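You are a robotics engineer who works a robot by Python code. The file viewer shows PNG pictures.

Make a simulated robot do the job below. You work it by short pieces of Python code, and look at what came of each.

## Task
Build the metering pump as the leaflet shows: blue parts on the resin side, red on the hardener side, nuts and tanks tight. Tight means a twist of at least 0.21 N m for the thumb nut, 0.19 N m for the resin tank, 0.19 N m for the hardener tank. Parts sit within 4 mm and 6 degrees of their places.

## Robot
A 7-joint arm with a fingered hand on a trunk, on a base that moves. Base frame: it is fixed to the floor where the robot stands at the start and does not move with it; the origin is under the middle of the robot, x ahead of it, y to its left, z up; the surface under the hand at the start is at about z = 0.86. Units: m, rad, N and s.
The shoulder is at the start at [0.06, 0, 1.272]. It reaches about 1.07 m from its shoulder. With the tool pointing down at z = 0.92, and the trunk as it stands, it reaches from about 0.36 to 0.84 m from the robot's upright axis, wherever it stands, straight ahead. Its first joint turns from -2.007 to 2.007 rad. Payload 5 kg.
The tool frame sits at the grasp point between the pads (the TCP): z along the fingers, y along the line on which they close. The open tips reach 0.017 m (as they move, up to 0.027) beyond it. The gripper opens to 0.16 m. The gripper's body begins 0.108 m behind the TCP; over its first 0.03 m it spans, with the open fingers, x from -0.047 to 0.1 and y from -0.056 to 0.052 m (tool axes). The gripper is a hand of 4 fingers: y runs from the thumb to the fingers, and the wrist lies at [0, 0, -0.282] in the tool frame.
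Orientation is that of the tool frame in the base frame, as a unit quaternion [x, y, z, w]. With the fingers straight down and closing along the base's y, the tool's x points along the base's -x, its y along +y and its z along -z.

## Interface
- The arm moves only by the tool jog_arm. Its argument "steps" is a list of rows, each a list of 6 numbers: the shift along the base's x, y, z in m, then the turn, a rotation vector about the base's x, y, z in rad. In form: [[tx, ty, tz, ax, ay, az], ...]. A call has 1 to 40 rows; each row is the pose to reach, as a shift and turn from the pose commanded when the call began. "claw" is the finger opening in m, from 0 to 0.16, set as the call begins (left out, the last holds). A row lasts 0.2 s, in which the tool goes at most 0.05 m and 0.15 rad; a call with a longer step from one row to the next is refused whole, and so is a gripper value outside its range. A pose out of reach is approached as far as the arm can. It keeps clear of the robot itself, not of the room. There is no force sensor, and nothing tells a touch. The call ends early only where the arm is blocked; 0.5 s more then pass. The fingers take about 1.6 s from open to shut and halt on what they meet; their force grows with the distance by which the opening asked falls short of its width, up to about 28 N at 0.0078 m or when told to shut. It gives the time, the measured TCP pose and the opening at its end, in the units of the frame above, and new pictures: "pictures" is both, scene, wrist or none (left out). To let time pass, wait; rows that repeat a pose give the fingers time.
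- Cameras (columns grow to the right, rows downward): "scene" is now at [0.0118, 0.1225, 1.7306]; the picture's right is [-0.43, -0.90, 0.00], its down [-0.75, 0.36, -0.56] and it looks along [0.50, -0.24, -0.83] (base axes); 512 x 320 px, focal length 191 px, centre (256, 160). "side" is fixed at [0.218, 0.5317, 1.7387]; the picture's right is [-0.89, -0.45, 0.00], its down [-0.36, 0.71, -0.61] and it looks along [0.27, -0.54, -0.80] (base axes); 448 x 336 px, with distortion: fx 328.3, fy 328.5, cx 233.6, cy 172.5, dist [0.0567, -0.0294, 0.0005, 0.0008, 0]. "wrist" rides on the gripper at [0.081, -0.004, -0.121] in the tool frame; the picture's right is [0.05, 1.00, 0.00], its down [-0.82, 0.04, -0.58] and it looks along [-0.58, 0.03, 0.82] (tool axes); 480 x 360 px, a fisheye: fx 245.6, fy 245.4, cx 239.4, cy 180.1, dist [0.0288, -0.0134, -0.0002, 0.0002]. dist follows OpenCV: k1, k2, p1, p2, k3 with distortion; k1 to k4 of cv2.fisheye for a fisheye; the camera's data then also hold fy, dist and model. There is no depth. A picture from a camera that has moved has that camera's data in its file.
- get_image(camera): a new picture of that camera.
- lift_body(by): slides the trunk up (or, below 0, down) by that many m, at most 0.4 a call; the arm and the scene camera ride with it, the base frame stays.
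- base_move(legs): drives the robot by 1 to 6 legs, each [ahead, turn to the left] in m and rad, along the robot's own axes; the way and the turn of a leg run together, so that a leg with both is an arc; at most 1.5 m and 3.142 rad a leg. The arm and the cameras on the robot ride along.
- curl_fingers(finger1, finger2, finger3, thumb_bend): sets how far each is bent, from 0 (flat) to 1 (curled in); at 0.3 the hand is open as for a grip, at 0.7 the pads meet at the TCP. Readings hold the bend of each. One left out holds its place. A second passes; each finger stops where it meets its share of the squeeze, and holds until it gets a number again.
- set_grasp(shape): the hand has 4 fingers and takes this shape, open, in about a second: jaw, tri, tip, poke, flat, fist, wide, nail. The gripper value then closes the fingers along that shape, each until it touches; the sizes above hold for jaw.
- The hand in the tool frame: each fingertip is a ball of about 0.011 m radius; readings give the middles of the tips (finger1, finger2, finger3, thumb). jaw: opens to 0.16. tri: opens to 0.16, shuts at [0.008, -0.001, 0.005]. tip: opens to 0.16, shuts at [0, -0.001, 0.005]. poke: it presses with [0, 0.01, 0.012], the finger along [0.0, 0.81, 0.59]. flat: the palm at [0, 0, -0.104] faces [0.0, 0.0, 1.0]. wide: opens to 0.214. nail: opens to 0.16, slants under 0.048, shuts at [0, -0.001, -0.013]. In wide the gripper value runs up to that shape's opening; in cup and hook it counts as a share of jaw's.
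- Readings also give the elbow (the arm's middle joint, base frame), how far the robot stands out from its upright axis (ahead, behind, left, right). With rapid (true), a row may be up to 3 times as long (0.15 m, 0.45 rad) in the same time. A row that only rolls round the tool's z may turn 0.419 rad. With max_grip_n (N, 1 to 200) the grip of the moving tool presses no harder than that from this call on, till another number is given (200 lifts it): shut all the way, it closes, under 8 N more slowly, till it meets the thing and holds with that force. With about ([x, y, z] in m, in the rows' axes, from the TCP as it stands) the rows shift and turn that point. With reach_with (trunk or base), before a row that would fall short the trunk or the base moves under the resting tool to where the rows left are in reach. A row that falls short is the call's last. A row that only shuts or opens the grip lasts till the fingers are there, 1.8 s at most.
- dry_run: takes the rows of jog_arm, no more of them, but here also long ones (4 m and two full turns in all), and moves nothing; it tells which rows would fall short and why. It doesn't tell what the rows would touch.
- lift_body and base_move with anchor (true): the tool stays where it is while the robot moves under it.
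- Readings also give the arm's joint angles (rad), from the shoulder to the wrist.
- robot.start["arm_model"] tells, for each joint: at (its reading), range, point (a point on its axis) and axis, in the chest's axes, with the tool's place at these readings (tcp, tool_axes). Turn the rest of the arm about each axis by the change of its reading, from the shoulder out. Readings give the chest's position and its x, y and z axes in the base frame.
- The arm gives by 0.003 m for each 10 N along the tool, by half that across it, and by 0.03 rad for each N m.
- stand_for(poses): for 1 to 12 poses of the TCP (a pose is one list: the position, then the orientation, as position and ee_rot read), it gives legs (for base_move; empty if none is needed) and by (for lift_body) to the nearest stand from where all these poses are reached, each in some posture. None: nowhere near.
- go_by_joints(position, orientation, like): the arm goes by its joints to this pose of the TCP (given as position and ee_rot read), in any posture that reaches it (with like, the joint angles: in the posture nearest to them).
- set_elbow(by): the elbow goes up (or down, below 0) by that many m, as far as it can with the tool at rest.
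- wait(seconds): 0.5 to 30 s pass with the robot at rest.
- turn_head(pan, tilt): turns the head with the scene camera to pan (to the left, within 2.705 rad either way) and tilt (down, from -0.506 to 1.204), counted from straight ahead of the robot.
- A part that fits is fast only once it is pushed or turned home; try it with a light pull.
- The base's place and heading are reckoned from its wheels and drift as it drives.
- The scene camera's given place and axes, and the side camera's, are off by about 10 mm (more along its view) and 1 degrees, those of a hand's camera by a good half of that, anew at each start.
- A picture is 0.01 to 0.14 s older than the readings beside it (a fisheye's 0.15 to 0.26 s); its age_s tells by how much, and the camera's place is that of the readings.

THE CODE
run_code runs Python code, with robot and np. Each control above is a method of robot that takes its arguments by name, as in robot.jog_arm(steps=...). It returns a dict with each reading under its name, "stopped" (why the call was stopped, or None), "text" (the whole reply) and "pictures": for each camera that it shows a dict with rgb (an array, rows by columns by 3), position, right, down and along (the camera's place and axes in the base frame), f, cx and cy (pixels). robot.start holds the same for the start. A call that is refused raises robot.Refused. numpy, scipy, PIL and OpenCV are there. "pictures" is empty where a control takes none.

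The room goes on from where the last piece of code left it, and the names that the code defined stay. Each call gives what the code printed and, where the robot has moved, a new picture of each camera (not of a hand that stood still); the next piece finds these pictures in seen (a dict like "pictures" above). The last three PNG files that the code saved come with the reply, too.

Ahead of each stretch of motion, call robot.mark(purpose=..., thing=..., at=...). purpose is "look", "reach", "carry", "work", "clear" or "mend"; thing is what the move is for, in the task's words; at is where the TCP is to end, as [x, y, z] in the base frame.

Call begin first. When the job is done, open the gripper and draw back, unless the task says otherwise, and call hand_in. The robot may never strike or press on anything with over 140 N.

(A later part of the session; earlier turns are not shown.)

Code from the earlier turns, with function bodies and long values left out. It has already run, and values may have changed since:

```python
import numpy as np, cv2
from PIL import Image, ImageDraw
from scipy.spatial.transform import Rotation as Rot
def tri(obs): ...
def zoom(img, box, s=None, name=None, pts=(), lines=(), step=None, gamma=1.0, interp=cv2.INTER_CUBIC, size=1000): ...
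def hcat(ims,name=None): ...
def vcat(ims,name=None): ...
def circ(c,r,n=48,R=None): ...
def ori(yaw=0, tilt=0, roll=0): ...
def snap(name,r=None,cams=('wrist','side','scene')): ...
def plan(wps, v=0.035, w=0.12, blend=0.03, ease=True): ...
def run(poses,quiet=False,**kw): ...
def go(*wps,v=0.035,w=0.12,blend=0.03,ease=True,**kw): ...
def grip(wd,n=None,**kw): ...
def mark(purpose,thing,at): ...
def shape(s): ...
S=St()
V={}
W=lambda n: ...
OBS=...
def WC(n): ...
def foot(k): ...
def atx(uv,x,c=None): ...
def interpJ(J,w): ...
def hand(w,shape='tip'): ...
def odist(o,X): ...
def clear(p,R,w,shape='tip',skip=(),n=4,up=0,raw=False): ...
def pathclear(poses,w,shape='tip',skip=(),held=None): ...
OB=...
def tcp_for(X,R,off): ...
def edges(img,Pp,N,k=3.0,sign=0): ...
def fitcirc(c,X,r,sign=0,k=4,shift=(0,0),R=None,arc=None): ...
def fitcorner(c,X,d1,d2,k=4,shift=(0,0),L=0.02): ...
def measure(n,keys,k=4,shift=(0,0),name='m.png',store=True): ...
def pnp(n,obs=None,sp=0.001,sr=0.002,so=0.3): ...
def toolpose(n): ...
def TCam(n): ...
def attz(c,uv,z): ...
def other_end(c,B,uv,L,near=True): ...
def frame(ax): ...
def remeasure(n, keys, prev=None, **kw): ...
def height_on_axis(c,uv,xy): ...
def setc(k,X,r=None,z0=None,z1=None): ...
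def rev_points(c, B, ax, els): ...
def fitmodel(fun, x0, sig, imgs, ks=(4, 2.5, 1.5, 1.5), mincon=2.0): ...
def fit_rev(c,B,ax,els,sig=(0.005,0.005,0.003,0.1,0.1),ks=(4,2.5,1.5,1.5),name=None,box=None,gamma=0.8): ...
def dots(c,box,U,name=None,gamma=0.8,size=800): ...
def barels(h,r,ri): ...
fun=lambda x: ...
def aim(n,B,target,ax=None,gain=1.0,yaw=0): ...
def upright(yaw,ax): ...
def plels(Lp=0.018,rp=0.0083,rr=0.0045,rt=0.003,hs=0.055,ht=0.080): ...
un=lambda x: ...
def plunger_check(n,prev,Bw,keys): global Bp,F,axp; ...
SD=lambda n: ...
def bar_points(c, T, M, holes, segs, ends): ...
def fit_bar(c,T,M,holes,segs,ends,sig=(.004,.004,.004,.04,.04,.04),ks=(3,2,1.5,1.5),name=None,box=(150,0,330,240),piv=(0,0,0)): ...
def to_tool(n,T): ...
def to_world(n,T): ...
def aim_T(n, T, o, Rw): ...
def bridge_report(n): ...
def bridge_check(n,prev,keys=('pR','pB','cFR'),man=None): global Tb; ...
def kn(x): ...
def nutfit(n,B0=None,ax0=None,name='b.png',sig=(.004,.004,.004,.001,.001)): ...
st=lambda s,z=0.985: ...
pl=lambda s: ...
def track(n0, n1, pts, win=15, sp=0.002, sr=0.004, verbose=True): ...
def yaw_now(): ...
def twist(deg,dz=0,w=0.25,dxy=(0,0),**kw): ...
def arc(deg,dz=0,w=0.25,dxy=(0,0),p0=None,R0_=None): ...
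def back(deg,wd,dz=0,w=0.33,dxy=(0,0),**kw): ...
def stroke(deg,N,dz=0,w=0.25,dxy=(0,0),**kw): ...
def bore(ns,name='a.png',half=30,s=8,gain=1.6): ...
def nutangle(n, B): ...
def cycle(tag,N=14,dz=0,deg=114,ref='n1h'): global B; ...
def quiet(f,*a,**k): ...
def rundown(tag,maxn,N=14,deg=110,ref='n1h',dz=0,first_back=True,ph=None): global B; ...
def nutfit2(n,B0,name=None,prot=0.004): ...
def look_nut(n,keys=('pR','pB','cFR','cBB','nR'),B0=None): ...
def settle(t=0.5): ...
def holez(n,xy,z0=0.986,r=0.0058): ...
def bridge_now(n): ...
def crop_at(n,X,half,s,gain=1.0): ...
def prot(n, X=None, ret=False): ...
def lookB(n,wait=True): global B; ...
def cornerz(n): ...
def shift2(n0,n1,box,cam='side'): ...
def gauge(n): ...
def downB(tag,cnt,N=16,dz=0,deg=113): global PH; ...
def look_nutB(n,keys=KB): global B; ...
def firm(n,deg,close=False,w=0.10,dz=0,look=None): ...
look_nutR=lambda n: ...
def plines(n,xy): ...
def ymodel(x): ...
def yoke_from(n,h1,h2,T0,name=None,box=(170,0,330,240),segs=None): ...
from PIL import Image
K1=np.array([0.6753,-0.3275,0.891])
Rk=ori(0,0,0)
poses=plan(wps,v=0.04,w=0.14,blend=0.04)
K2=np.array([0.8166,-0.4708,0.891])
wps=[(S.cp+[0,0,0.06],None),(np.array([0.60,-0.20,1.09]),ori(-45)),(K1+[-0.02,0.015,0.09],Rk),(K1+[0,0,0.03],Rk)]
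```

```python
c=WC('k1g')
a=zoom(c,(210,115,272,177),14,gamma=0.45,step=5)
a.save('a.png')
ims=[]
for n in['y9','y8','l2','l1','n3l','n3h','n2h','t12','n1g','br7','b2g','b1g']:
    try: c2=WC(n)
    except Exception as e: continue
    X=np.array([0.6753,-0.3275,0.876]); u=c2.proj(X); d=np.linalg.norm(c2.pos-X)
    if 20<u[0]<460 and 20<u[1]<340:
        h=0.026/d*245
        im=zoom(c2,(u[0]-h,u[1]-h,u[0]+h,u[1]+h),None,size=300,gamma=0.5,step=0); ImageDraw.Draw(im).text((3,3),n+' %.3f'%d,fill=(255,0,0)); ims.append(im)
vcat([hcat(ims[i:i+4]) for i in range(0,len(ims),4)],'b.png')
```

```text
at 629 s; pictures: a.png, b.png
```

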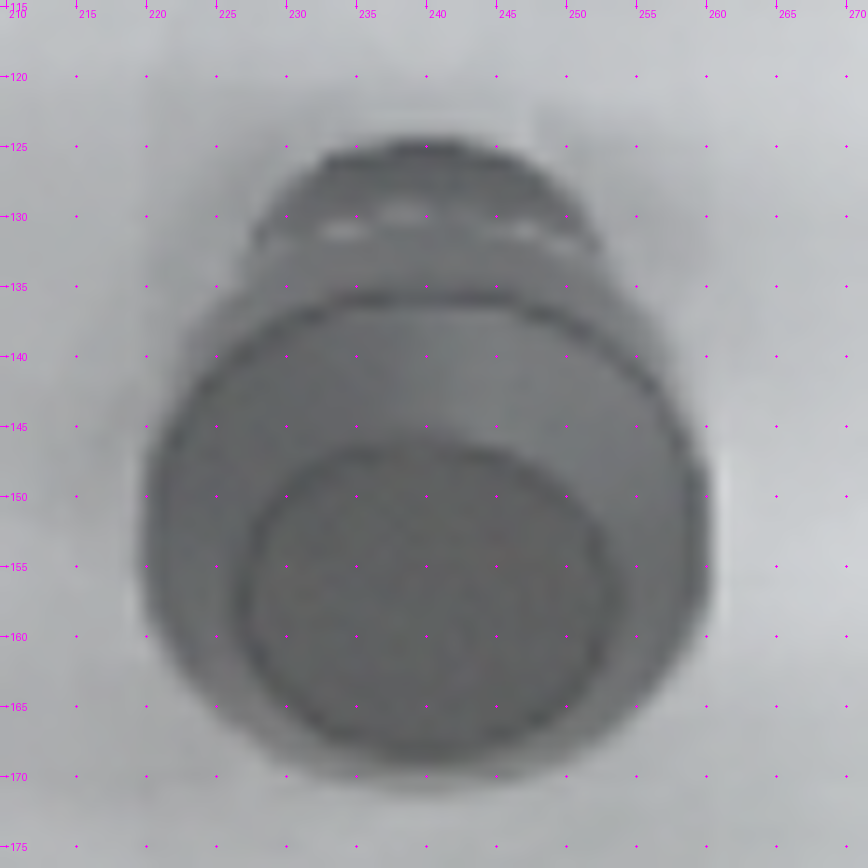

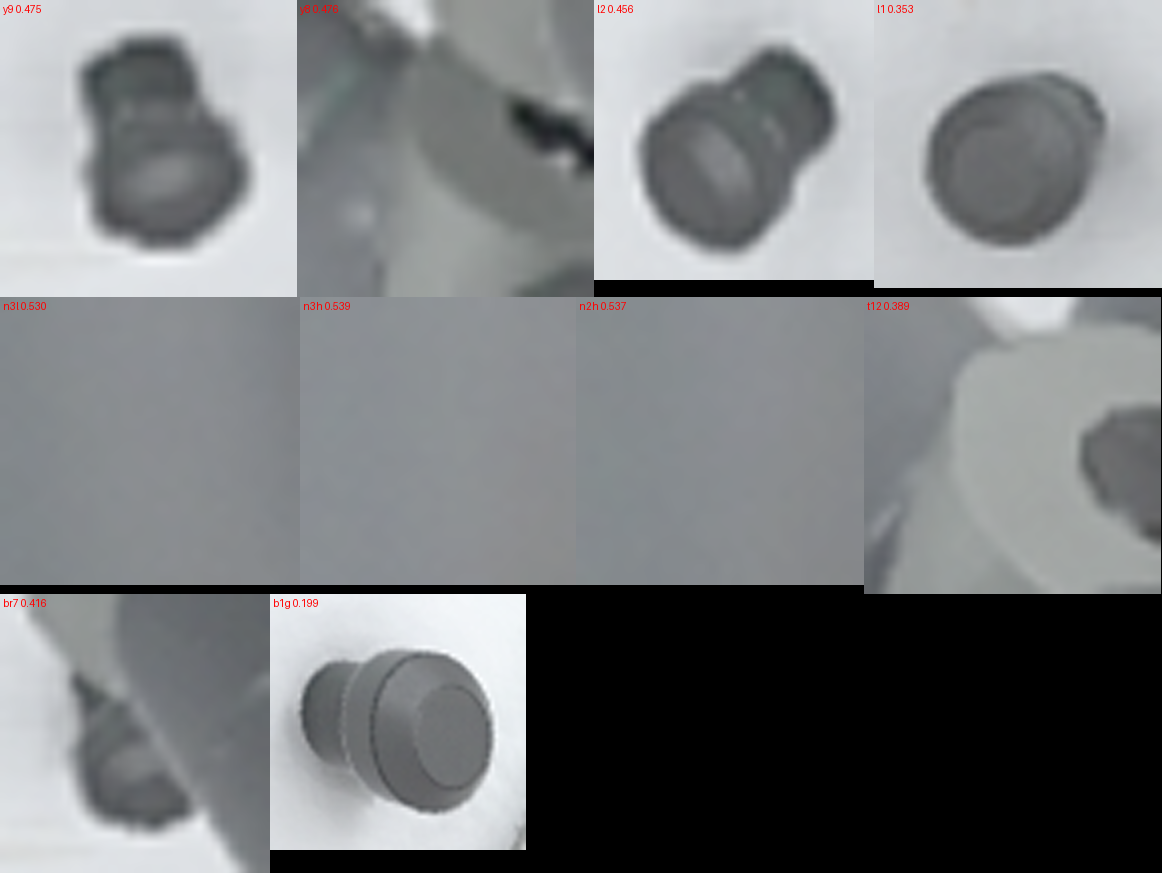

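```python
c1,c2=WC('k1g'),WC('b1g')
def kn_els(q): # q: rtop,htop,rhead,hhead,rlow,hlow,rneck
    return [('top',q[1],q[0]),('top',q[3],q[2]),('near',q[5],q[4]),('near',0,q[6])]
def fun(x):
    return [rev_points(c1,np.r_[x[0:2],0.8595],[0,0,1],kn_els(x[4:])),rev_points(c2,np.r_[x[2:4],0.8595],[0,0,1],kn_els(x[4:]))]
X0=c1.atz((239.8,157.5),0.892); print(X0, c2.atz(c2.proj([0.6753,-0.3275,0.891]),0.891))
x0=np.array([X0[0],X0[1],0.6753,-0.3275,0.009,0.0325,0.0145,0.0265,0.013,0.017,0.010])
x,sdv,tg,res=fitmodel(fun,x0,[.003]*4+[.002]*7,[c1.rgb,c2.rgb],ks=(3,2,1.5,1.2),mincon=1.0)
print(x,np.round(sdv*1000,2),res)
(U1,_),(U2,_)=fun(x)
bx=lambda U:(U[:,0].min()-8,U[:,1].min()-8,U[:,0].max()+8,U[:,1].max()+8)
hcat([dots(c1,bx(U1),U1,gamma=0.45,size=600),dots(c2,bx(U2),U2,gamma=0.45,size=600)],'a.png')
KQ=x[4:].copy()
```

```text
[ 0.6755 -0.3292  0.892 ] [ 0.6753 -0.3275  0.891 ]
[ 0.6754 -0.3291  0.6749 -0.3283  0.0094  0.033   0.0145  0.0272  0.0138  0.0174  0.0109] [0.2  0.06 0.24 0.12 0.07 0.34 0.06 0.33 0.18 0.53 0.17] 0.1573610382223517
at 629 s; pictures: a.png
```

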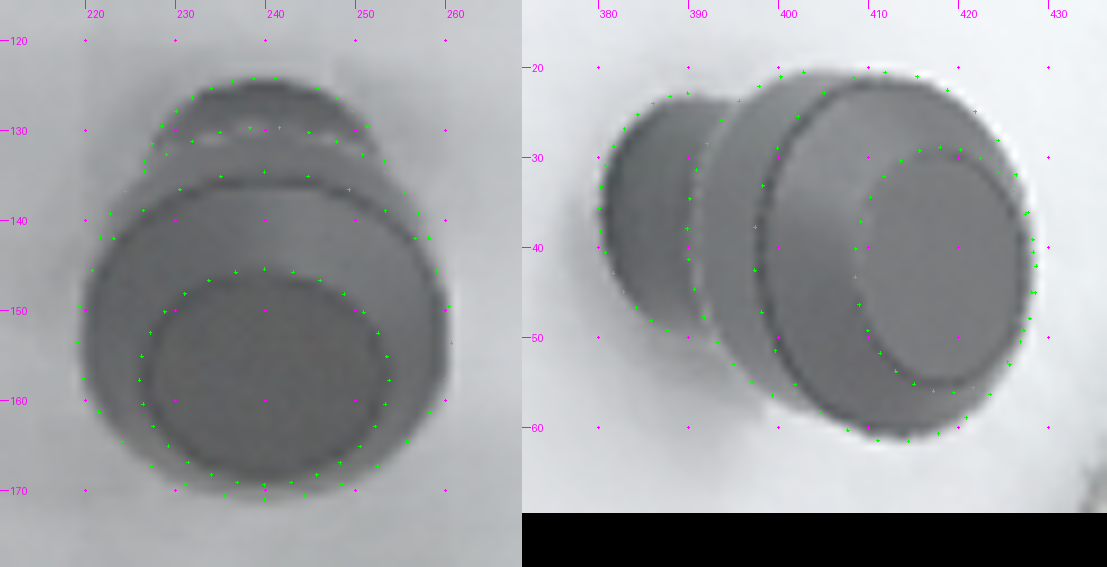

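```python
KQ=np.array([0.0092,0.0325,0.0143,0.0268,0.0140,0.0172,0.0106]); KEL=kn_els(KQ)
p_,R_=toolpose('k1g'); OFF=np.array([0,0.001,0.0045])
tgt=tcp_for(np.array([0.6754,-0.3291,0.8595+0.0225]),Rk,OFF)
pg=V['k1g']['cp']+(tgt-p_); print(p_,tgt,pg)
print(clear(tgt,Rk,0.052,'tip',n=5))
go((pg,Rk),v=0.015)
settle(); snap('k1c')
B,ax,im=fit_rev(WC('k1c'),np.array([0.6754,-0.3291,0.8595]),[0,0,1],KEL,sig=(0.003,0.003,0.0007,0.002,0.002),name='a.png',gamma=0.5)
p_,R_=toolpose('k1c'); print('head centre in tool',R_.inv().apply(B+[0,0,0.022]-p_))
```

```text
[ 0.6734 -0.3294  0.9207] [ 0.6754 -0.3301  0.8865] [ 0.6773 -0.3282  0.8868]
knob1/f2_tip 6 table/th_tip 9 leaflet/f3_tip 31 base/f3_tip 58 plate/f1_tip 64
t=630.2 stop None p [ 0.676  -0.3263  0.8877] err mm [-1.3  1.9  0.9] rot err mrad [0. 0. 0.] w 0.0521 bend [0.01, 0.57, 0.02, 0.57]
   tips [[0.0304, 0.1232, -0.0139], [-0.0005, 0.0367, 0.0069], [-0.03, 0.1244, -0.0147], [-0.0001, -0.0386, 0.0037]] J [0.766, 1.232, 0.541, 1.108, -0.941, 1.122, -2.042] chest [-0.0006, -0.0006, 1.2721]
fit B [ 0.6744 -0.3278  0.861 ] ax [0.0015 0.0005 1.    ] sd [0.2 0.1 0.3 3.  2. ] res 0.20
head centre in tool [ 0.0019 -0.001   0.0036]
at 631 s; pictures: scene, wrist, side, a.png
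```

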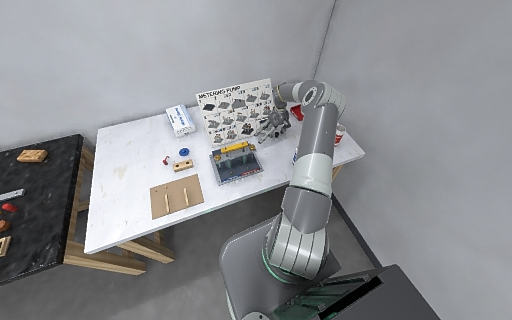

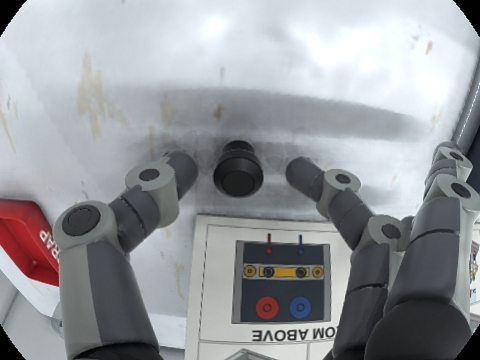

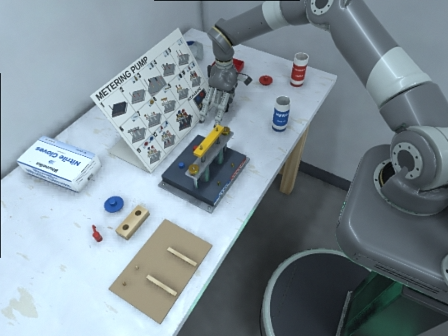

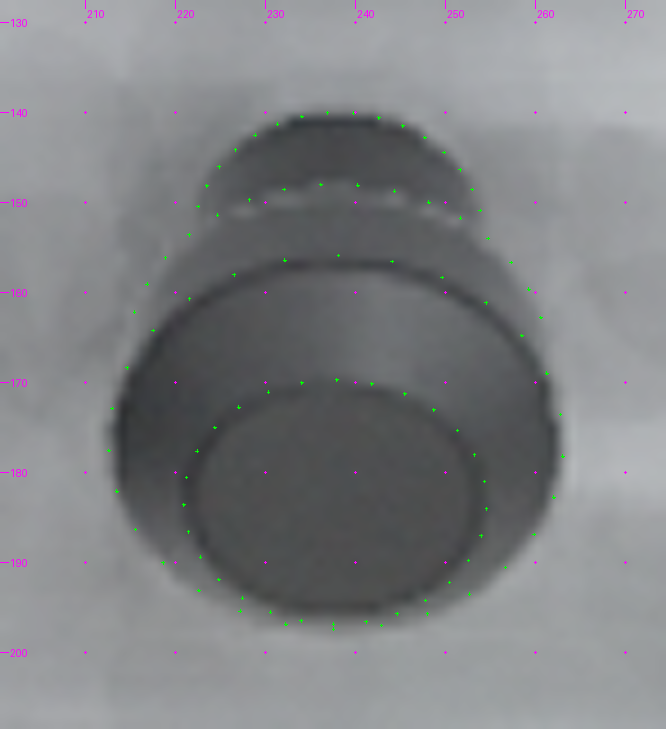

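```python
go((S.cp+[-0.0013,-0.0017,0],None))
grip(0.0,15)
snap('k1d0')
mark('carry','knob',[0.5647,-0.0666,1.064])
go((S.cp+[0,0,0.02],None),v=0.01)
settle(); snap('k1d')
t=TCam('k1d')
KB,Kax,im=fit_rev(t,np.array([0.0005,0.001,0.0265]),[0,0,-1],KEL,sig=(0.003,0.003,0.002,0.1,0.1),name='a.png',gamma=0.5)
```

```text
t=631.3 stop None p [ 0.6763 -0.3302  0.8876] err mm [ 0.3 -0.3  0.8] rot err mrad [0. 0. 0.] w 0.0521 bend [0.01, 0.57, 0.02, 0.57]
   tips [[0.0304, 0.1232, -0.0139], [-0.0005, 0.0367, 0.0069], [-0.03, 0.1244, -0.0147], [-0.0001, -0.0386, 0.0037]] J [0.77, 1.232, 0.541, 1.108, -0.941, 1.122, -2.047] chest [-0.0006, -0.0006, 1.2721]
t=633.0 stop None p [ 0.6763 -0.3301  0.8875] err mm [ 0.3 -0.2  0.7] rot err mrad [0. 0. 0.] w 0.0247 bend [0.05, 0.65, 0.05, 0.63]
   tips [[0.0304, 0.1203, -0.011], [-0.0003, 0.0202, 0.006], [-0.0297, 0.121, -0.0125], [-0.0001, -0.0259, 0.0033]] J [0.77, 1.232, 0.541, 1.108, -0.941, 1.122, -2.047] chest [-0.0005, -0.0006, 1.2721]
t=634.3 stop None p [ 0.6756 -0.3285  0.9066] err mm [-0.4  1.4 -0.2] rot err mrad [0. 0. 0.] w 0.0244 bend [0.25, 0.65, 0.27, 0.63]
   tips [[0.0306, 0.0973, 0.0029], [-0.0003, 0.0202, 0.006], [-0.0305, 0.0954, 0.0037], [-0.0001, -0.0259, 0.0033]] J [0.775, 1.197, 0.545, 1.122, -0.934, 1.145, -2.058] chest [-0.0006, -0.0005, 1.2721]
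fit B [ 0.0011 -0.0007  0.025 ] ax [-0.0253  0.0235 -0.9994] sd [0.2 0.1 0.5 7.9 5.6] res 0.35
at 635 s; pictures: scene, wrist, side, a.png
```

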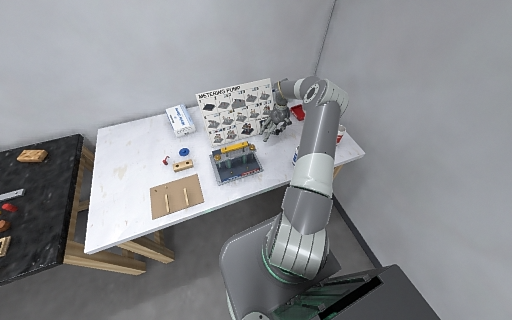

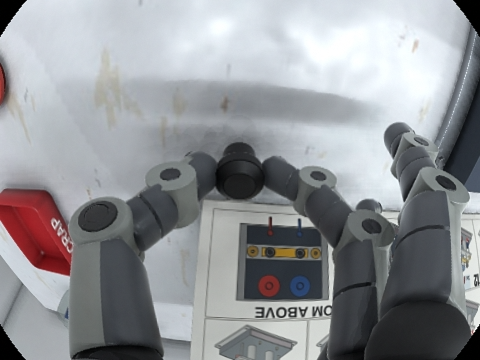

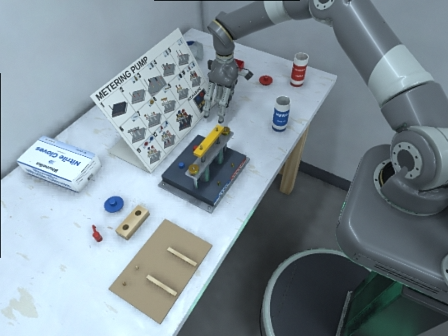

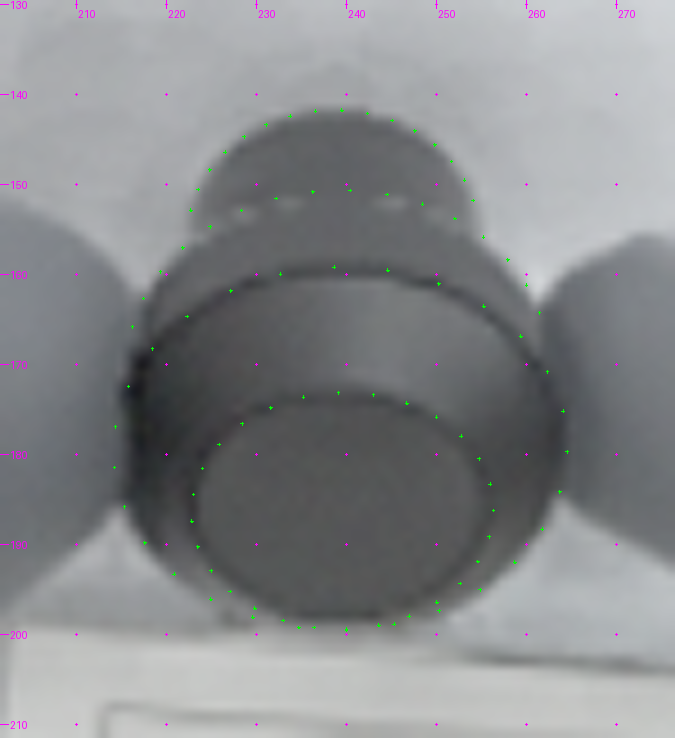

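```python
OB.pop('knob1',None)
tipR=np.array([0.5643,-0.0668,1.052]); tipB=np.array([0.5692,0.0165,1.052])
Rp=ori(-3.5,0,0)
KB=np.array([0.0007,-0.0007,0.0258])
ph=tipR+[0,0,0.009]-Rp.apply(KB)+[0.001,0.0005,0.001]
held=np.array([[0,0,0.015,0.011],[0,0,0.002,0.014]])
wps=[(S.cp+[-0.01,0.01,0.07],None),(np.array([0.59,-0.17,1.10]),Rp),(ph+[0,-0.015,0.01],Rp),(ph,Rp)]
poses=plan(wps,v=0.04,blend=0.04); print(pathclear(poses,0.025,'tip',held=held,skip=('table',)))
run(poses)
settle(); snap('k1h')
o=measure('k1h',['pR','pB','nR','nB','cFR','cBR','cBB'],k=4,name='m.png')
Image.fromarray(W('k1h').rgb).resize((960,720),Image.LANCZOS).save('a.png')
```

```text
plRt/held@11 10 yoke/held@11 25 plR/held@11 37 nutR/f1_tip@4 42 plBt/f1_tip@9 47 of 12 rows
t=637.6 stop None p [ 0.5649 -0.0642  1.0869] err mm [-1.1  1.4 -0.9] rot err mrad [2.1 3.9 1.1] w 0.0244 bend [0.26, 0.65, 0.28, 0.63]
   tips [[0.0298, 0.0948, 0.004], [-0.0003, 0.0202, 0.006], [-0.0297, 0.0943, 0.0057], [-0.0001, -0.0259, 0.0033]] J [0.74, 0.545, 0.764, 1.895, -0.759, 1.049, -1.531] chest [-0.0007, -0.0004, 1.272]
pR [235.8 156.1] d [ 0.3 -2. ] r 0.0087 res 0.68 con 5
pB [295.2 160.5] d [-1.   0.1] r 0.0084 res 0.42 con 25
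nR [239.6  50.6] d [-0.9 -0.1] r 0.0015 res 0.07 con 56
nB [311.9  56.8] d [-0.8 -0.3] r 0.0016 res 0.03 con 75
cFR [186.4  35.4] d [-0.5 -0.2] r 0.0000 res 0.10 con 55
cBR [191.3 170.9] d [-2.2 -1.9] r 0.0000 res 0.77 con 6
cBB [327.6 180.2] d [-1.5  2.4] r 0.0000 res 0.59 con 29
at 638 s; pictures: scene, wrist, side, m.png, a.png
```

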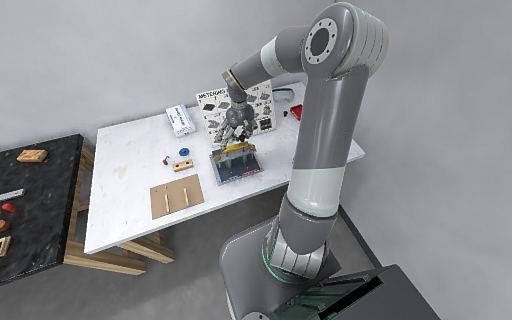

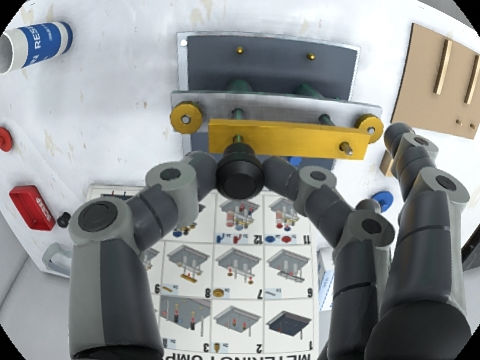

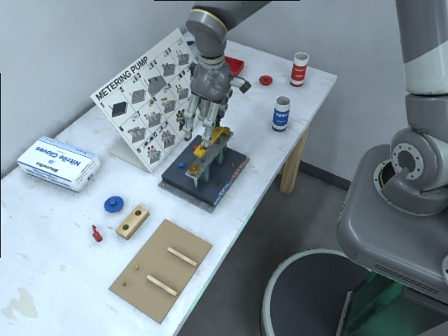

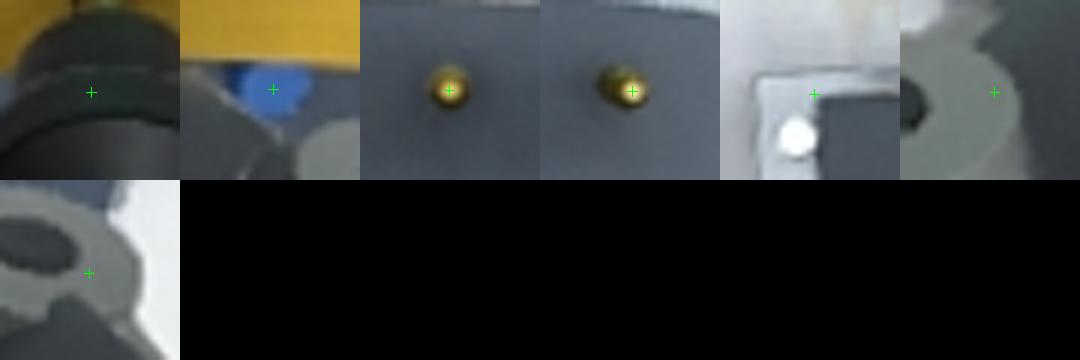

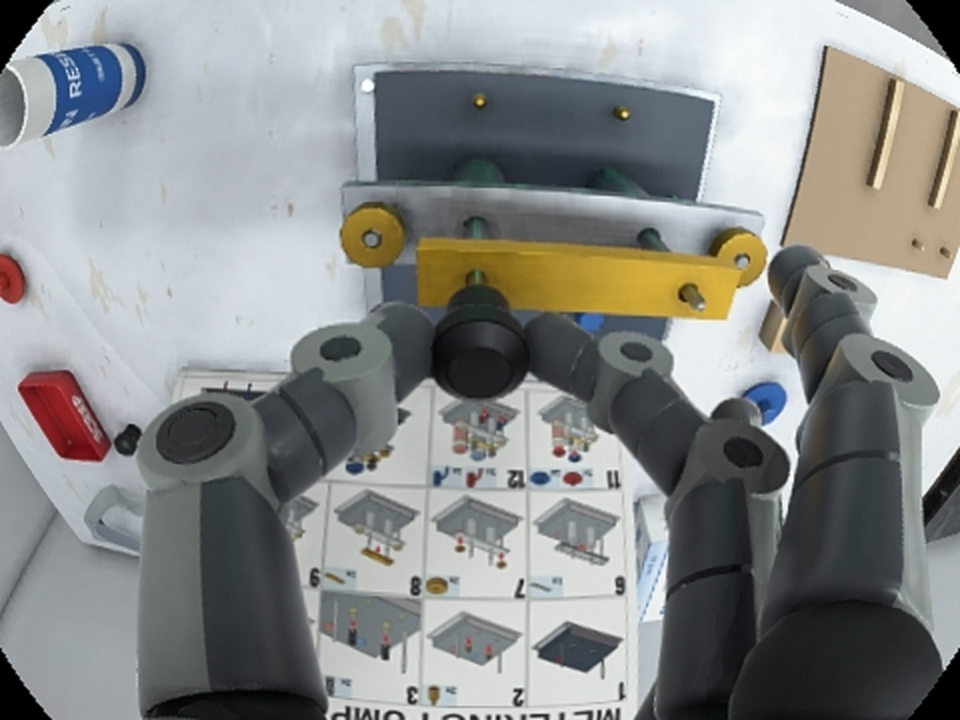

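```python
OBS['k1h']={}
o=measure('k1h',['nR','nB','cFR','cFB','sR','sB'],k=3,name='m.png')
pnp('k1h')
c=WC('k1h'); t=TCam('k1h')
KB1,Kax1,im=fit_rev(t,KB,[0,0,-1],KEL,sig=(0.003,0.003,0.0007,0.1,0.1))
p_,R_=toolpose('k1h'); print('knob bottom world',p_+R_.apply(KB1),'axis',R_.apply(Kax1))
L=[]
for X in(tipR,tipB):
    L+= [c.proj(circ(X,0.0013)),c.proj(circ(X-[0,0,0.002],0.003)),(c.proj(circ(np.r_[X[:2],1.038],0.0041)),(255,0,0))]
hcat([zoom(c,(218,120,258,160),12,lines=L,gamma=0.7),zoom(c,(328,130,368,170),12,lines=L,gamma=0.7)],'a.png')
```

```text
nR [239.6  50.6] d [-0.9 -0.1] r 0.0015 res 0.07 con 56
nB [311.9  56.8] d [-0.8 -0.3] r 0.0016 res 0.03 con 75
cFR [186.4  35.4] d [-0.5 -0.2] r 0.0000 res 0.10 con 55
cFB [357.2  49.9] d [-0.6 -0.9] r 0.0000 res 0.07 con 82
sR [185.2 119.5] d [-1.  -0.7] r 0.0028 res 0.06 con 41
sB [371. 131.] d [-0.6 -1. ] r 0.0028 res 0.04 con 47
pnp k1h e [ 0.6  0.8  0.4  0.   0.7 -1.2] sd [0.3 0.3 0.4 1.7 1.7 1.3] res {'nR': [0.1, -0.3], 'nB': [0.0, -0.2], 'cFR': [-0.2, -0.0], 'cFB': [-0.1, 0.3], 'sR': [0.2, 0.1], 'sB': [-0.1, 0.2]}
  true tcp [ 0.5664 -0.0651  1.0868] true-cmd mm [ 0.4  0.5 -1. ] rot mrad [1.5 3.1 0.1]
fit B [ 0.0008 -0.0007  0.0255] ax [-0.038   0.0231 -0.999 ] sd [0.3 0.1 0.5 8.3 6. ] res 0.48
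knob bottom world [ 0.5655 -0.0657  1.0613] axis [0.0424 0.0192 0.9989]
at 638 s; pictures: m.png, a.png
```

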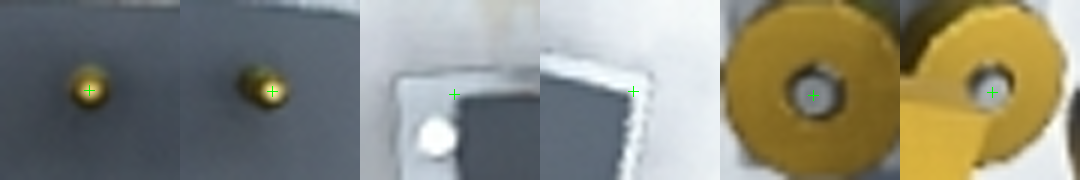

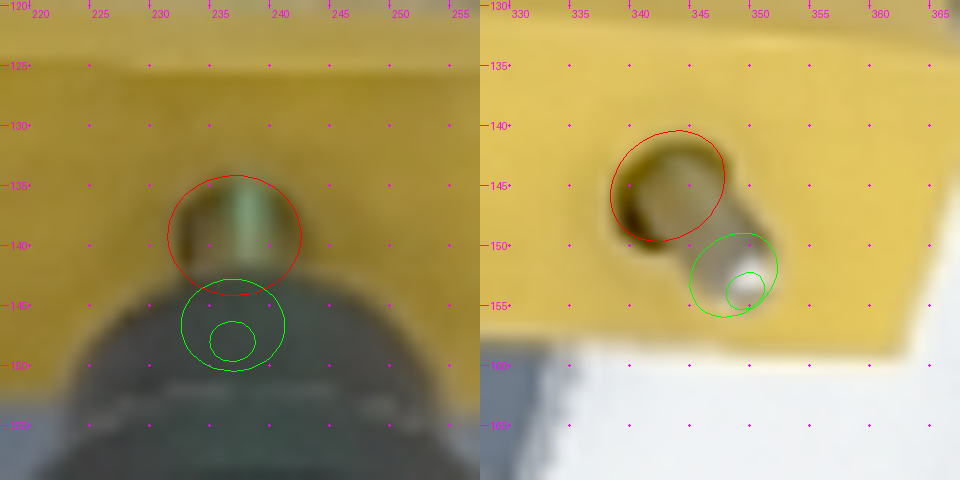

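```python
o=measure('y9',['pR','pB','nR','nB','cFR','cBR'],k=4,name=None); pnp('y9')
c9=WC('y9')
L=[]
for X in(tipR,tipB):
    L+= [c9.proj(circ(X,0.0013)),c9.proj(circ(X-[0,0,0.002],0.003)),(c9.proj(circ(np.r_[X[:2],1.038],0.0041)),(255,0,0))]
hcat([zoom(c9,(224,183,264,223),12,lines=L,gamma=0.7),zoom(c9,(230,46,270,86),12,lines=L,gamma=0.7)],'a.png')
fB=fitcirc(c9,tipB,0.0013,-1,3); fR=fitcirc(c9,tipR,0.0013,-1,3); fB2=fitcirc(c,tipB,0.0013,-1,2); print(fB,fR,fB2)
XB,res=tri([(c9,fB[0]),(c,fB2[0])]); print(XB,res)
print(c9.atz(fR[0],XB[2]))
```

```text
pR [310.8 106.2] d [ 1.3 -0.9] r 0.0079 res 0.24 con 19
pB [323.6  31.1] d [1.4 0.1] r 0.0077 res 0.10 con 25
nR [177.2 109.4] d [ 0.5 -1.2] r 0.0019 res 0.13 con 30
nB [169.4  28. ] d [ 0.9 -1.2] r 0.0017 res 0.15 con 49
cFR [171.5 151.2] d [ 0.7 -1.3] r 0.0000 res 0.13 con 75
cBR [323.  145.9] d [ 1.1 -0.3] r 0.0000 res 0.08 con 75
pnp y9 e [-0.8 -0.8 -0.1 -1.4  2.3  1.2] sd [0.3 0.3 0.4 1.9 2.  1.3] res {'pR': [-0.2, 0.3], 'pB': [-0.1, -0.8], 'nR': [0.3, 0.1], 'nB': [0.2, -0.1], 'cFR': [-0.1, 0.5], 'cBR': [-0.2, -0.1]}
  true tcp [ 0.563  -0.0495  1.0403] true-cmd mm [-2.1  0.1 -1.9] rot mrad [ 2.8  0.6 -2.6]
(array([252.6443,  71.3237]), np.float64(0.0007401677607819172), 0.15718412930430142, 79.7107162475586) (array([244.2195, 211.1121]), np.float64(0.0010944398552467198), 0.2170897671247225, 35.150169372558594) (array([350.0379, 152.445 ]), np.float64(0.000996798879718869), 0.08155464646535723, 44.30365753173828)
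[0.5692 0.0168 1.0512] [[-0.4, -0.2], [-0.4, 0.8]]
[ 0.5642 -0.0651  1.0512]
at 638 s; pictures: a.png
```

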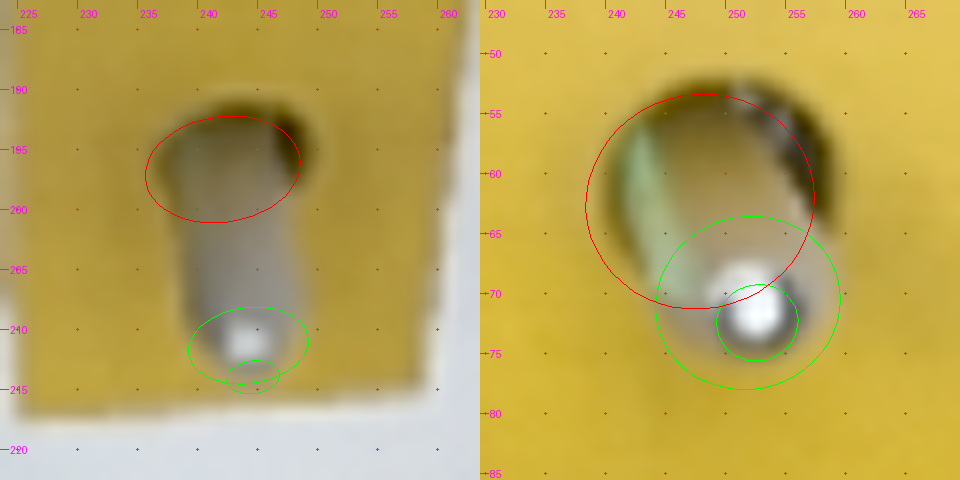

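```python
tipR=np.array([0.5641,-0.0665,1.0515]); tipB=np.array([0.5690,0.0166,1.0515])
def place_pose(n,Bt,axt,target,gain=0.7):
    p_,R_=toolpose(n); a=R_.apply(axt); a/=np.linalg.norm(a); rv=np.cross(a,[0,0,1.])*gain; dR=Rot.from_rotvec(rv)
    pn=np.asarray(target,float)-(dR*R_).apply(Bt)
    return V[n]['cp']+(pn-p_),dR*V[n]['cR']
p1,R1=place_pose('k1h',KB1,Kax1,np.r_[tipR[:2],1.054])
print((p1-S.cp)*1000)
go((p1,R1),v=0.004)
settle(); snap('k1i')
def chk_knob(n,KB0,ax0,keys=('nR','nB','cFR','cFB','sR','sB')):
    OBS[n]={}; quiet(measure,n,list(keys),k=3,name=None); pnp(n)
    KB1,Kax1,im=fit_rev(TCam(n),KB0,ax0,KEL,sig=(0.003,0.003,0.0007,0.1,0.1))
    p_,R_=toolpose(n); print('knob bottom world',p_+R_.apply(KB1),'axis',R_.apply(Kax1))
    return KB1,Kax1
KB2,Kax2=chk_knob('k1i',KB1,Kax1)
zoom(WC('k1i'),(170,100,390,220),4,'a.png',gamma=0.7)
```

```text
[-2.1438 -1.1732 -7.3067]
t=639.2 stop None p [ 0.5644 -0.0643  1.0816] err mm [0.5 2.5 1.1] rot err mrad [1.8 3.2 1.1] w 0.0244 bend [0.26, 0.65, 0.28, 0.63]
   tips [[0.0298, 0.0948, 0.004], [-0.0003, 0.0202, 0.006], [-0.0297, 0.0943, 0.0057], [-0.0001, -0.0259, 0.0033]] J [0.77, 0.539, 0.773, 1.932, -0.738, 0.979, -1.518] chest [-0.0005, -0.0003, 1.272]
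pnp k1i e [ 0.8  1.7 -0.6  0.4 -0.9 -1.1] sd [0.3 0.3 0.4 1.7 1.7 1.4] res {'nR': [0.1, -0.4], 'nB': [0.1, -0.2], 'cFR': [-0.3, 0.5], 'cFB': [-0.1, 0.5], 'sR': [0.2, -0.2], 'sB': [-0.1, 0.1]}
  true tcp [ 0.564  -0.067   1.0793] true-cmd mm [ 0.1 -0.2 -1.2] rot mrad [2.7 3.2 0.5]
fit B [ 0.0009 -0.0006  0.0253] ax [-0.0273  0.0205 -0.9994] sd [0.2 0.1 0.4 8.  5.8] res 0.39
knob bottom world [ 0.5638 -0.0671  1.0539] axis [0.002  0.0026 1.    ]
at 640 s; pictures: scene, wrist, side, a.png
```

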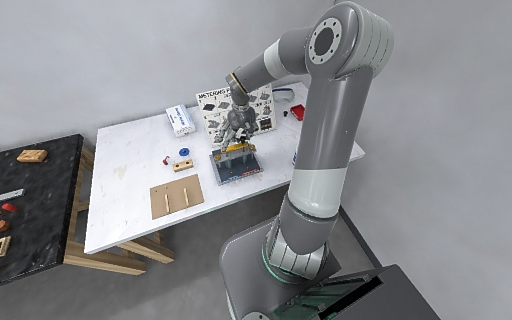

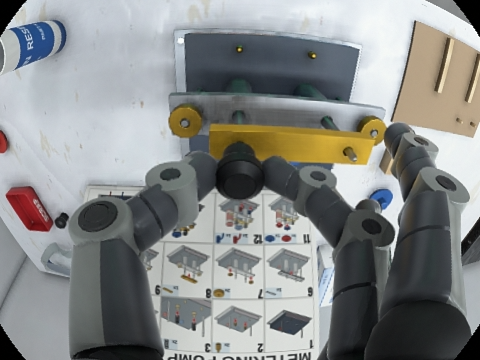

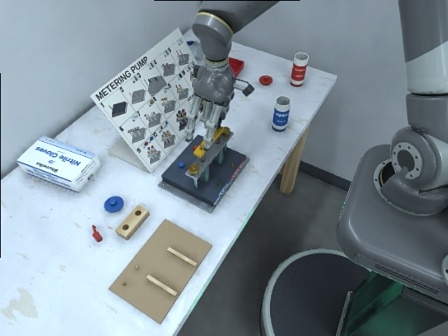

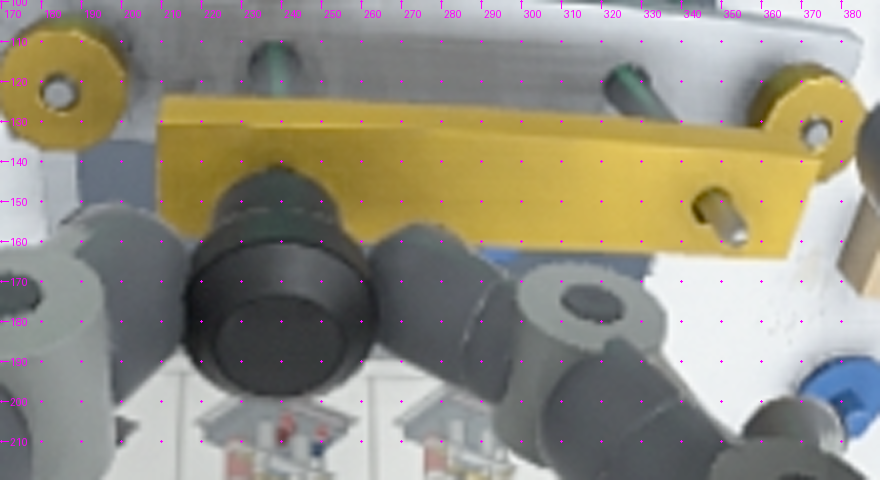

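```python
YW=(np.array([0.5668,-0.0250,1.0378]),Rot.from_euler('z',-3.45,degrees=True).as_matrix())
def chk_yoke(n,T0=None,name=None,segs=[(-1,-0.06,0.06)],holes=None,ends=[]):
    T0=T0 or YW; c=WC(n)
    def mk(x):
        return (T0[0]+[0,0,x[0]],Rot.from_rotvec([x[1],0,0]).as_matrix()@T0[1])
    def pts(x):
        T=mk(x); U,N=bar_points(c,T,(0.012,0.0641),holes or [],segs,ends)
        return [(U,N)]
    x,sd_,tg,res=fitmodel(pts,np.zeros(2),[0.01,0.1],[c.rgb],ks=(3,2,1.5))
    print('yoke dz at R %.1f, at B %.1f mm res %.2f'%((x[0]-0.042*x[1])*1000,(x[0]+0.042*x[1])*1000,res))
    if name: dots(c,(190,100,390,200),pts(x)[0][0],name)
    return mk(x)
chk_yoke('k1h'); chk_yoke('k1i')
go((S.cp+[0.0003,0.0005,-0.0005],None),(S.cp+[0.0003,0.0005,-0.010],None),v=0.0025,blend=0.001)
settle(); snap('k1j')
KB3,Kax3=chk_knob('k1j',KB2,Kax2)
chk_yoke('k1j',name='a.png')
hcat([zoom(SD(n),(190,110,240,165),9) for n in('k1i','k1j')],'b.png')
```

```text
yoke dz at R 2.1, at B 1.2 mm res 0.19
yoke dz at R 1.7, at B 1.1 mm res 0.16
t=641.1 stop None p [ 0.5648 -0.0648  1.0707] err mm [0.6 1.5 0.2] rot err mrad [1.8 3.2 1.1] w 0.0244 bend [0.26, 0.65, 0.28, 0.63]
   tips [[0.0298, 0.0948, 0.004], [-0.0003, 0.0202, 0.006], [-0.0297, 0.0943, 0.0057], [-0.0001, -0.0259, 0.0033]] J [0.756, 0.559, 0.759, 1.934, -0.75, 0.958, -1.499] chest [-0.0005, -0.0004, 1.272]
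pnp k1j e [ 0.9  0.3 -0.4  0.9  0.6 -0.9] sd [0.3 0.3 0.4 1.7 1.8 1.4] res {'nR': [0.3, -0.4], 'nB': [0.4, -0.2], 'cFR': [-0.3, 0.3], 'cFB': [0.4, 0.5], 'sR': [-0.0, 0.2], 'sB': [-0.9, -0.3]}
  true tcp [ 0.5657 -0.0663  1.0687] true-cmd mm [ 1.5  0.  -1.8] rot mrad [2.9 5.8 0.5]
fit B [ 0.0011 -0.0006  0.0251] ax [-0.048   0.0221 -0.9986] sd [0.2 0.1 0.4 6.5 6. ] res 0.43
knob bottom world [ 0.5651 -0.0664  1.0436] axis [0.0254 0.0029 0.9997]
yoke dz at R 4.2, at B 1.2 mm res 0.16
at 642 s; pictures: scene, wrist, side, a.png, b.png
```

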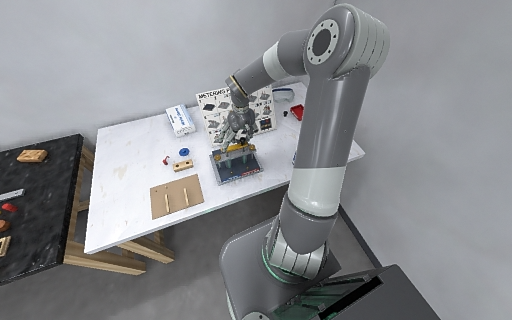

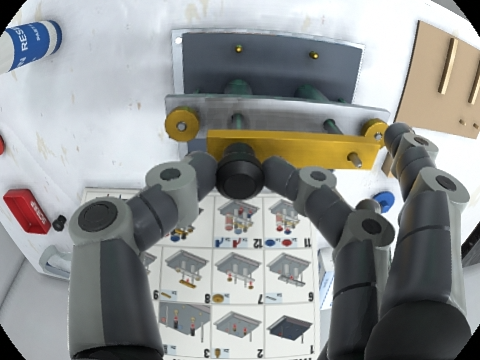

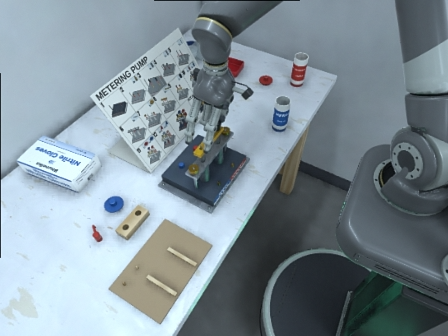

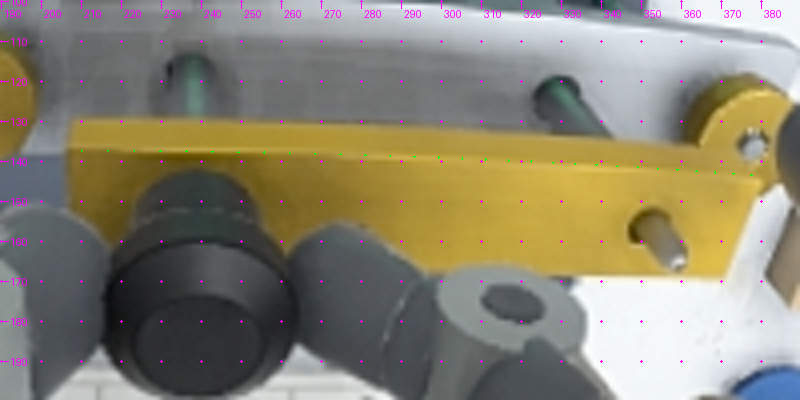

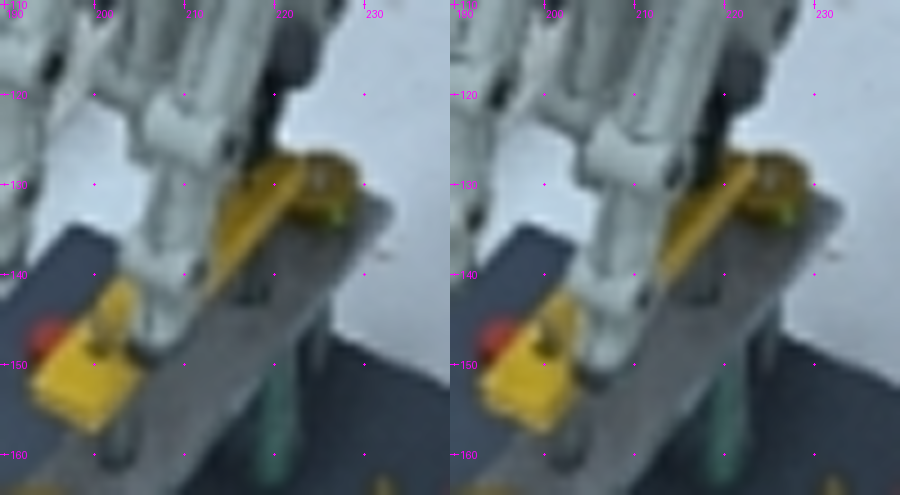

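```python
mark('work','knob',S.cp+[0,0,-0.012])
go((S.cp+[-0.0008,0,-0.009],None),v=0.003,max_grip_n=25)
settle(); snap('k1k')
KB4,Kax4=chk_knob('k1k',KB3,Kax3,keys=('nR','nB','cFR','cFB','sR'))
chk_yoke('k1k',name='a.png')
hcat([zoom(SD(n),(190,110,240,165),9) for n in('k1j','k1k')],'b.png')
```

```text
t=643.1 stop None p [ 0.5632 -0.0655  1.0633] err mm [-0.2  0.8  1.8] rot err mrad [-0.3  1.2  3. ] w 0.0241 bend [0.27, 0.66, 0.27, 0.63]
   tips [[0.03, 0.0938, 0.0039], [-0.0003, 0.0202, 0.006], [-0.0298, 0.0944, 0.0042], [-0.0006, -0.0244, 0.003]] J [0.75, 0.564, 0.752, 1.944, -0.754, 0.937, -1.484] chest [-0.0011, -0.0004, 1.2721]
pnp k1k e [-0.   0.7 -0.  -0.2 -0.2 -0.5] sd [0.3 0.3 0.4 1.7 1.8 1.5] res {'nR': [0.1, -0.4], 'nB': [0.0, -0.3], 'cFR': [-0.3, 0.3], 'cFB': [-0.0, 0.5], 'sR': [0.1, -0.0]}
  true tcp [ 0.5637 -0.0659  1.0632] true-cmd mm [0.3 0.5 1.7] rot mrad [1.2 3.7 1.3]
fit B [ 0.0016 -0.0005  0.0242] ax [-0.0674  0.021  -0.9975] sd [0.3 0.1 0.4 6.4 5.6] res 0.43
knob bottom world [ 0.5627 -0.0659  1.039 ] axis [0.0426 0.0023 0.9991]
yoke dz at R 1.2, at B 1.1 mm res 0.28
at 644 s; pictures: scene, wrist, side, a.png, b.png
```

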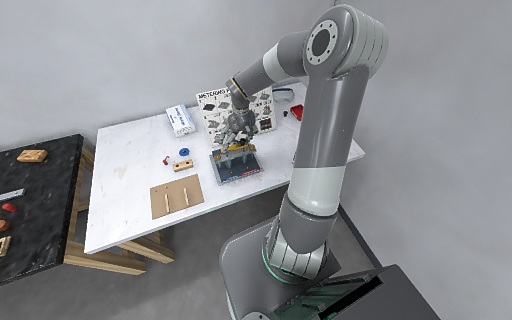

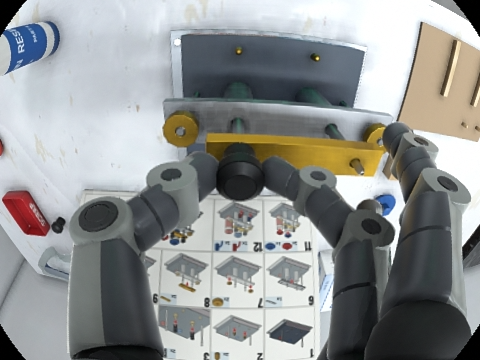

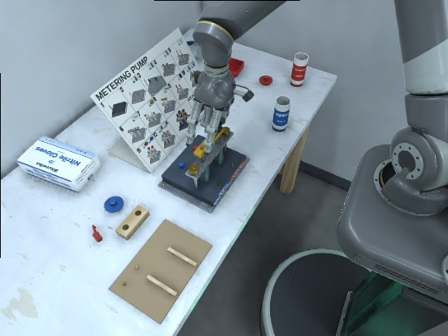

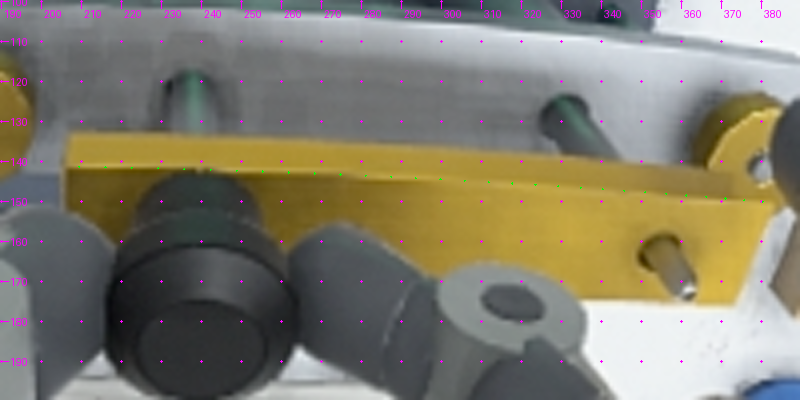

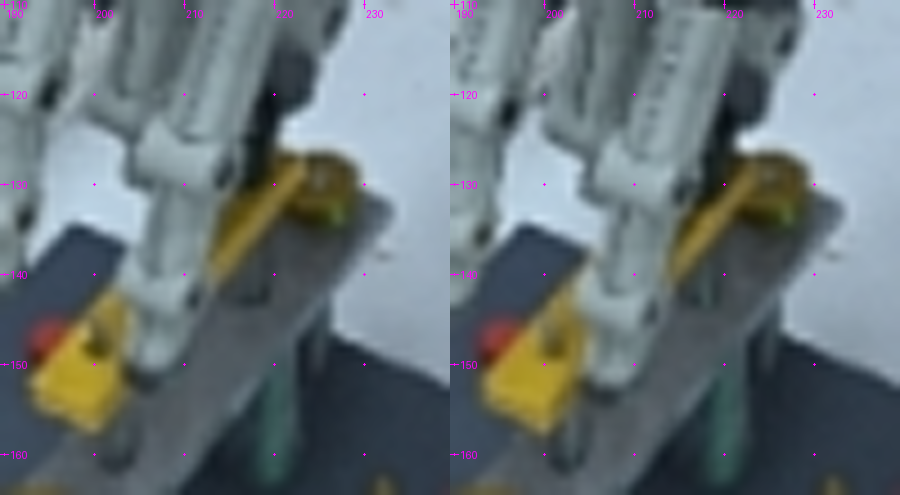

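```python
go((S.cp+[0.0003,0,-0.005],None),v=0.0025)
settle(); snap('k1l')
KB5,Kax5=chk_knob('k1l',KB4,Kax4,keys=('nR','nB','cFR','cFB','sR'))
chk_yoke('k1l')
vcat([zoom(WC(n),(190,110,390,200),4,gamma=0.7) for n in('k1k','k1l')],'a.png')
hcat([zoom(SD(n),(190,110,240,165),9) for n in('k1k','k1l')],'b.png')
for bx in[(216,124,224,138),(192,148,202,158)]:
    print(shift2('k1g','k1k',bx),shift2('k1g','k1l',bx))
```

```text
t=644.6 stop None p [ 0.5633 -0.0657  1.0627] err mm [-0.4  0.6  6.2] rot err mrad [-0.5 -4.7 -1. ] w 0.0246 bend [0.27, 0.66, 0.27, 0.63]
   tips [[0.03, 0.0938, 0.0039], [-0.0002, 0.0198, 0.0051], [-0.0298, 0.0944, 0.0042], [-0.0006, -0.0244, 0.003]] J [0.759, 0.571, 0.763, 1.944, -0.773, 0.934, -1.466] chest [-0.0011, 0.001, 1.2731]
pnp k1l e [-0.2  0.1  0.1  0.3 -0.5 -1.5] sd [0.3 0.3 0.4 1.7 1.8 1.6] res {'nR': [0.2, -0.5], 'nB': [0.0, -0.2], 'cFR': [-0.2, 0.3], 'cFB': [-0.0, 0.7], 'sR': [-0.0, -0.1]}
  true tcp [ 0.5643 -0.0663  1.0628] true-cmd mm [0.6 0.1 6.3] rot mrad [-2.6 -5.5  0.7]
fit B [ 0.0017 -0.0002  0.0238] ax [-0.0814  0.0157 -0.9966] sd [0.3 0.1 0.4 5.7 5.7] res 0.40
knob bottom world [ 0.5634 -0.0661  1.0389] axis [ 0.0471 -0.0001  0.9989]
yoke dz at R 2.2, at B 1.0 mm res 0.27
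[ 0.64 -2.5  -5.5 ] [0.5  2.5  0.19]
[0.97 0.   0.31] [0.98 0.   0.31]
at 645 s; pictures: scene, wrist, side, a.png, b.png
```

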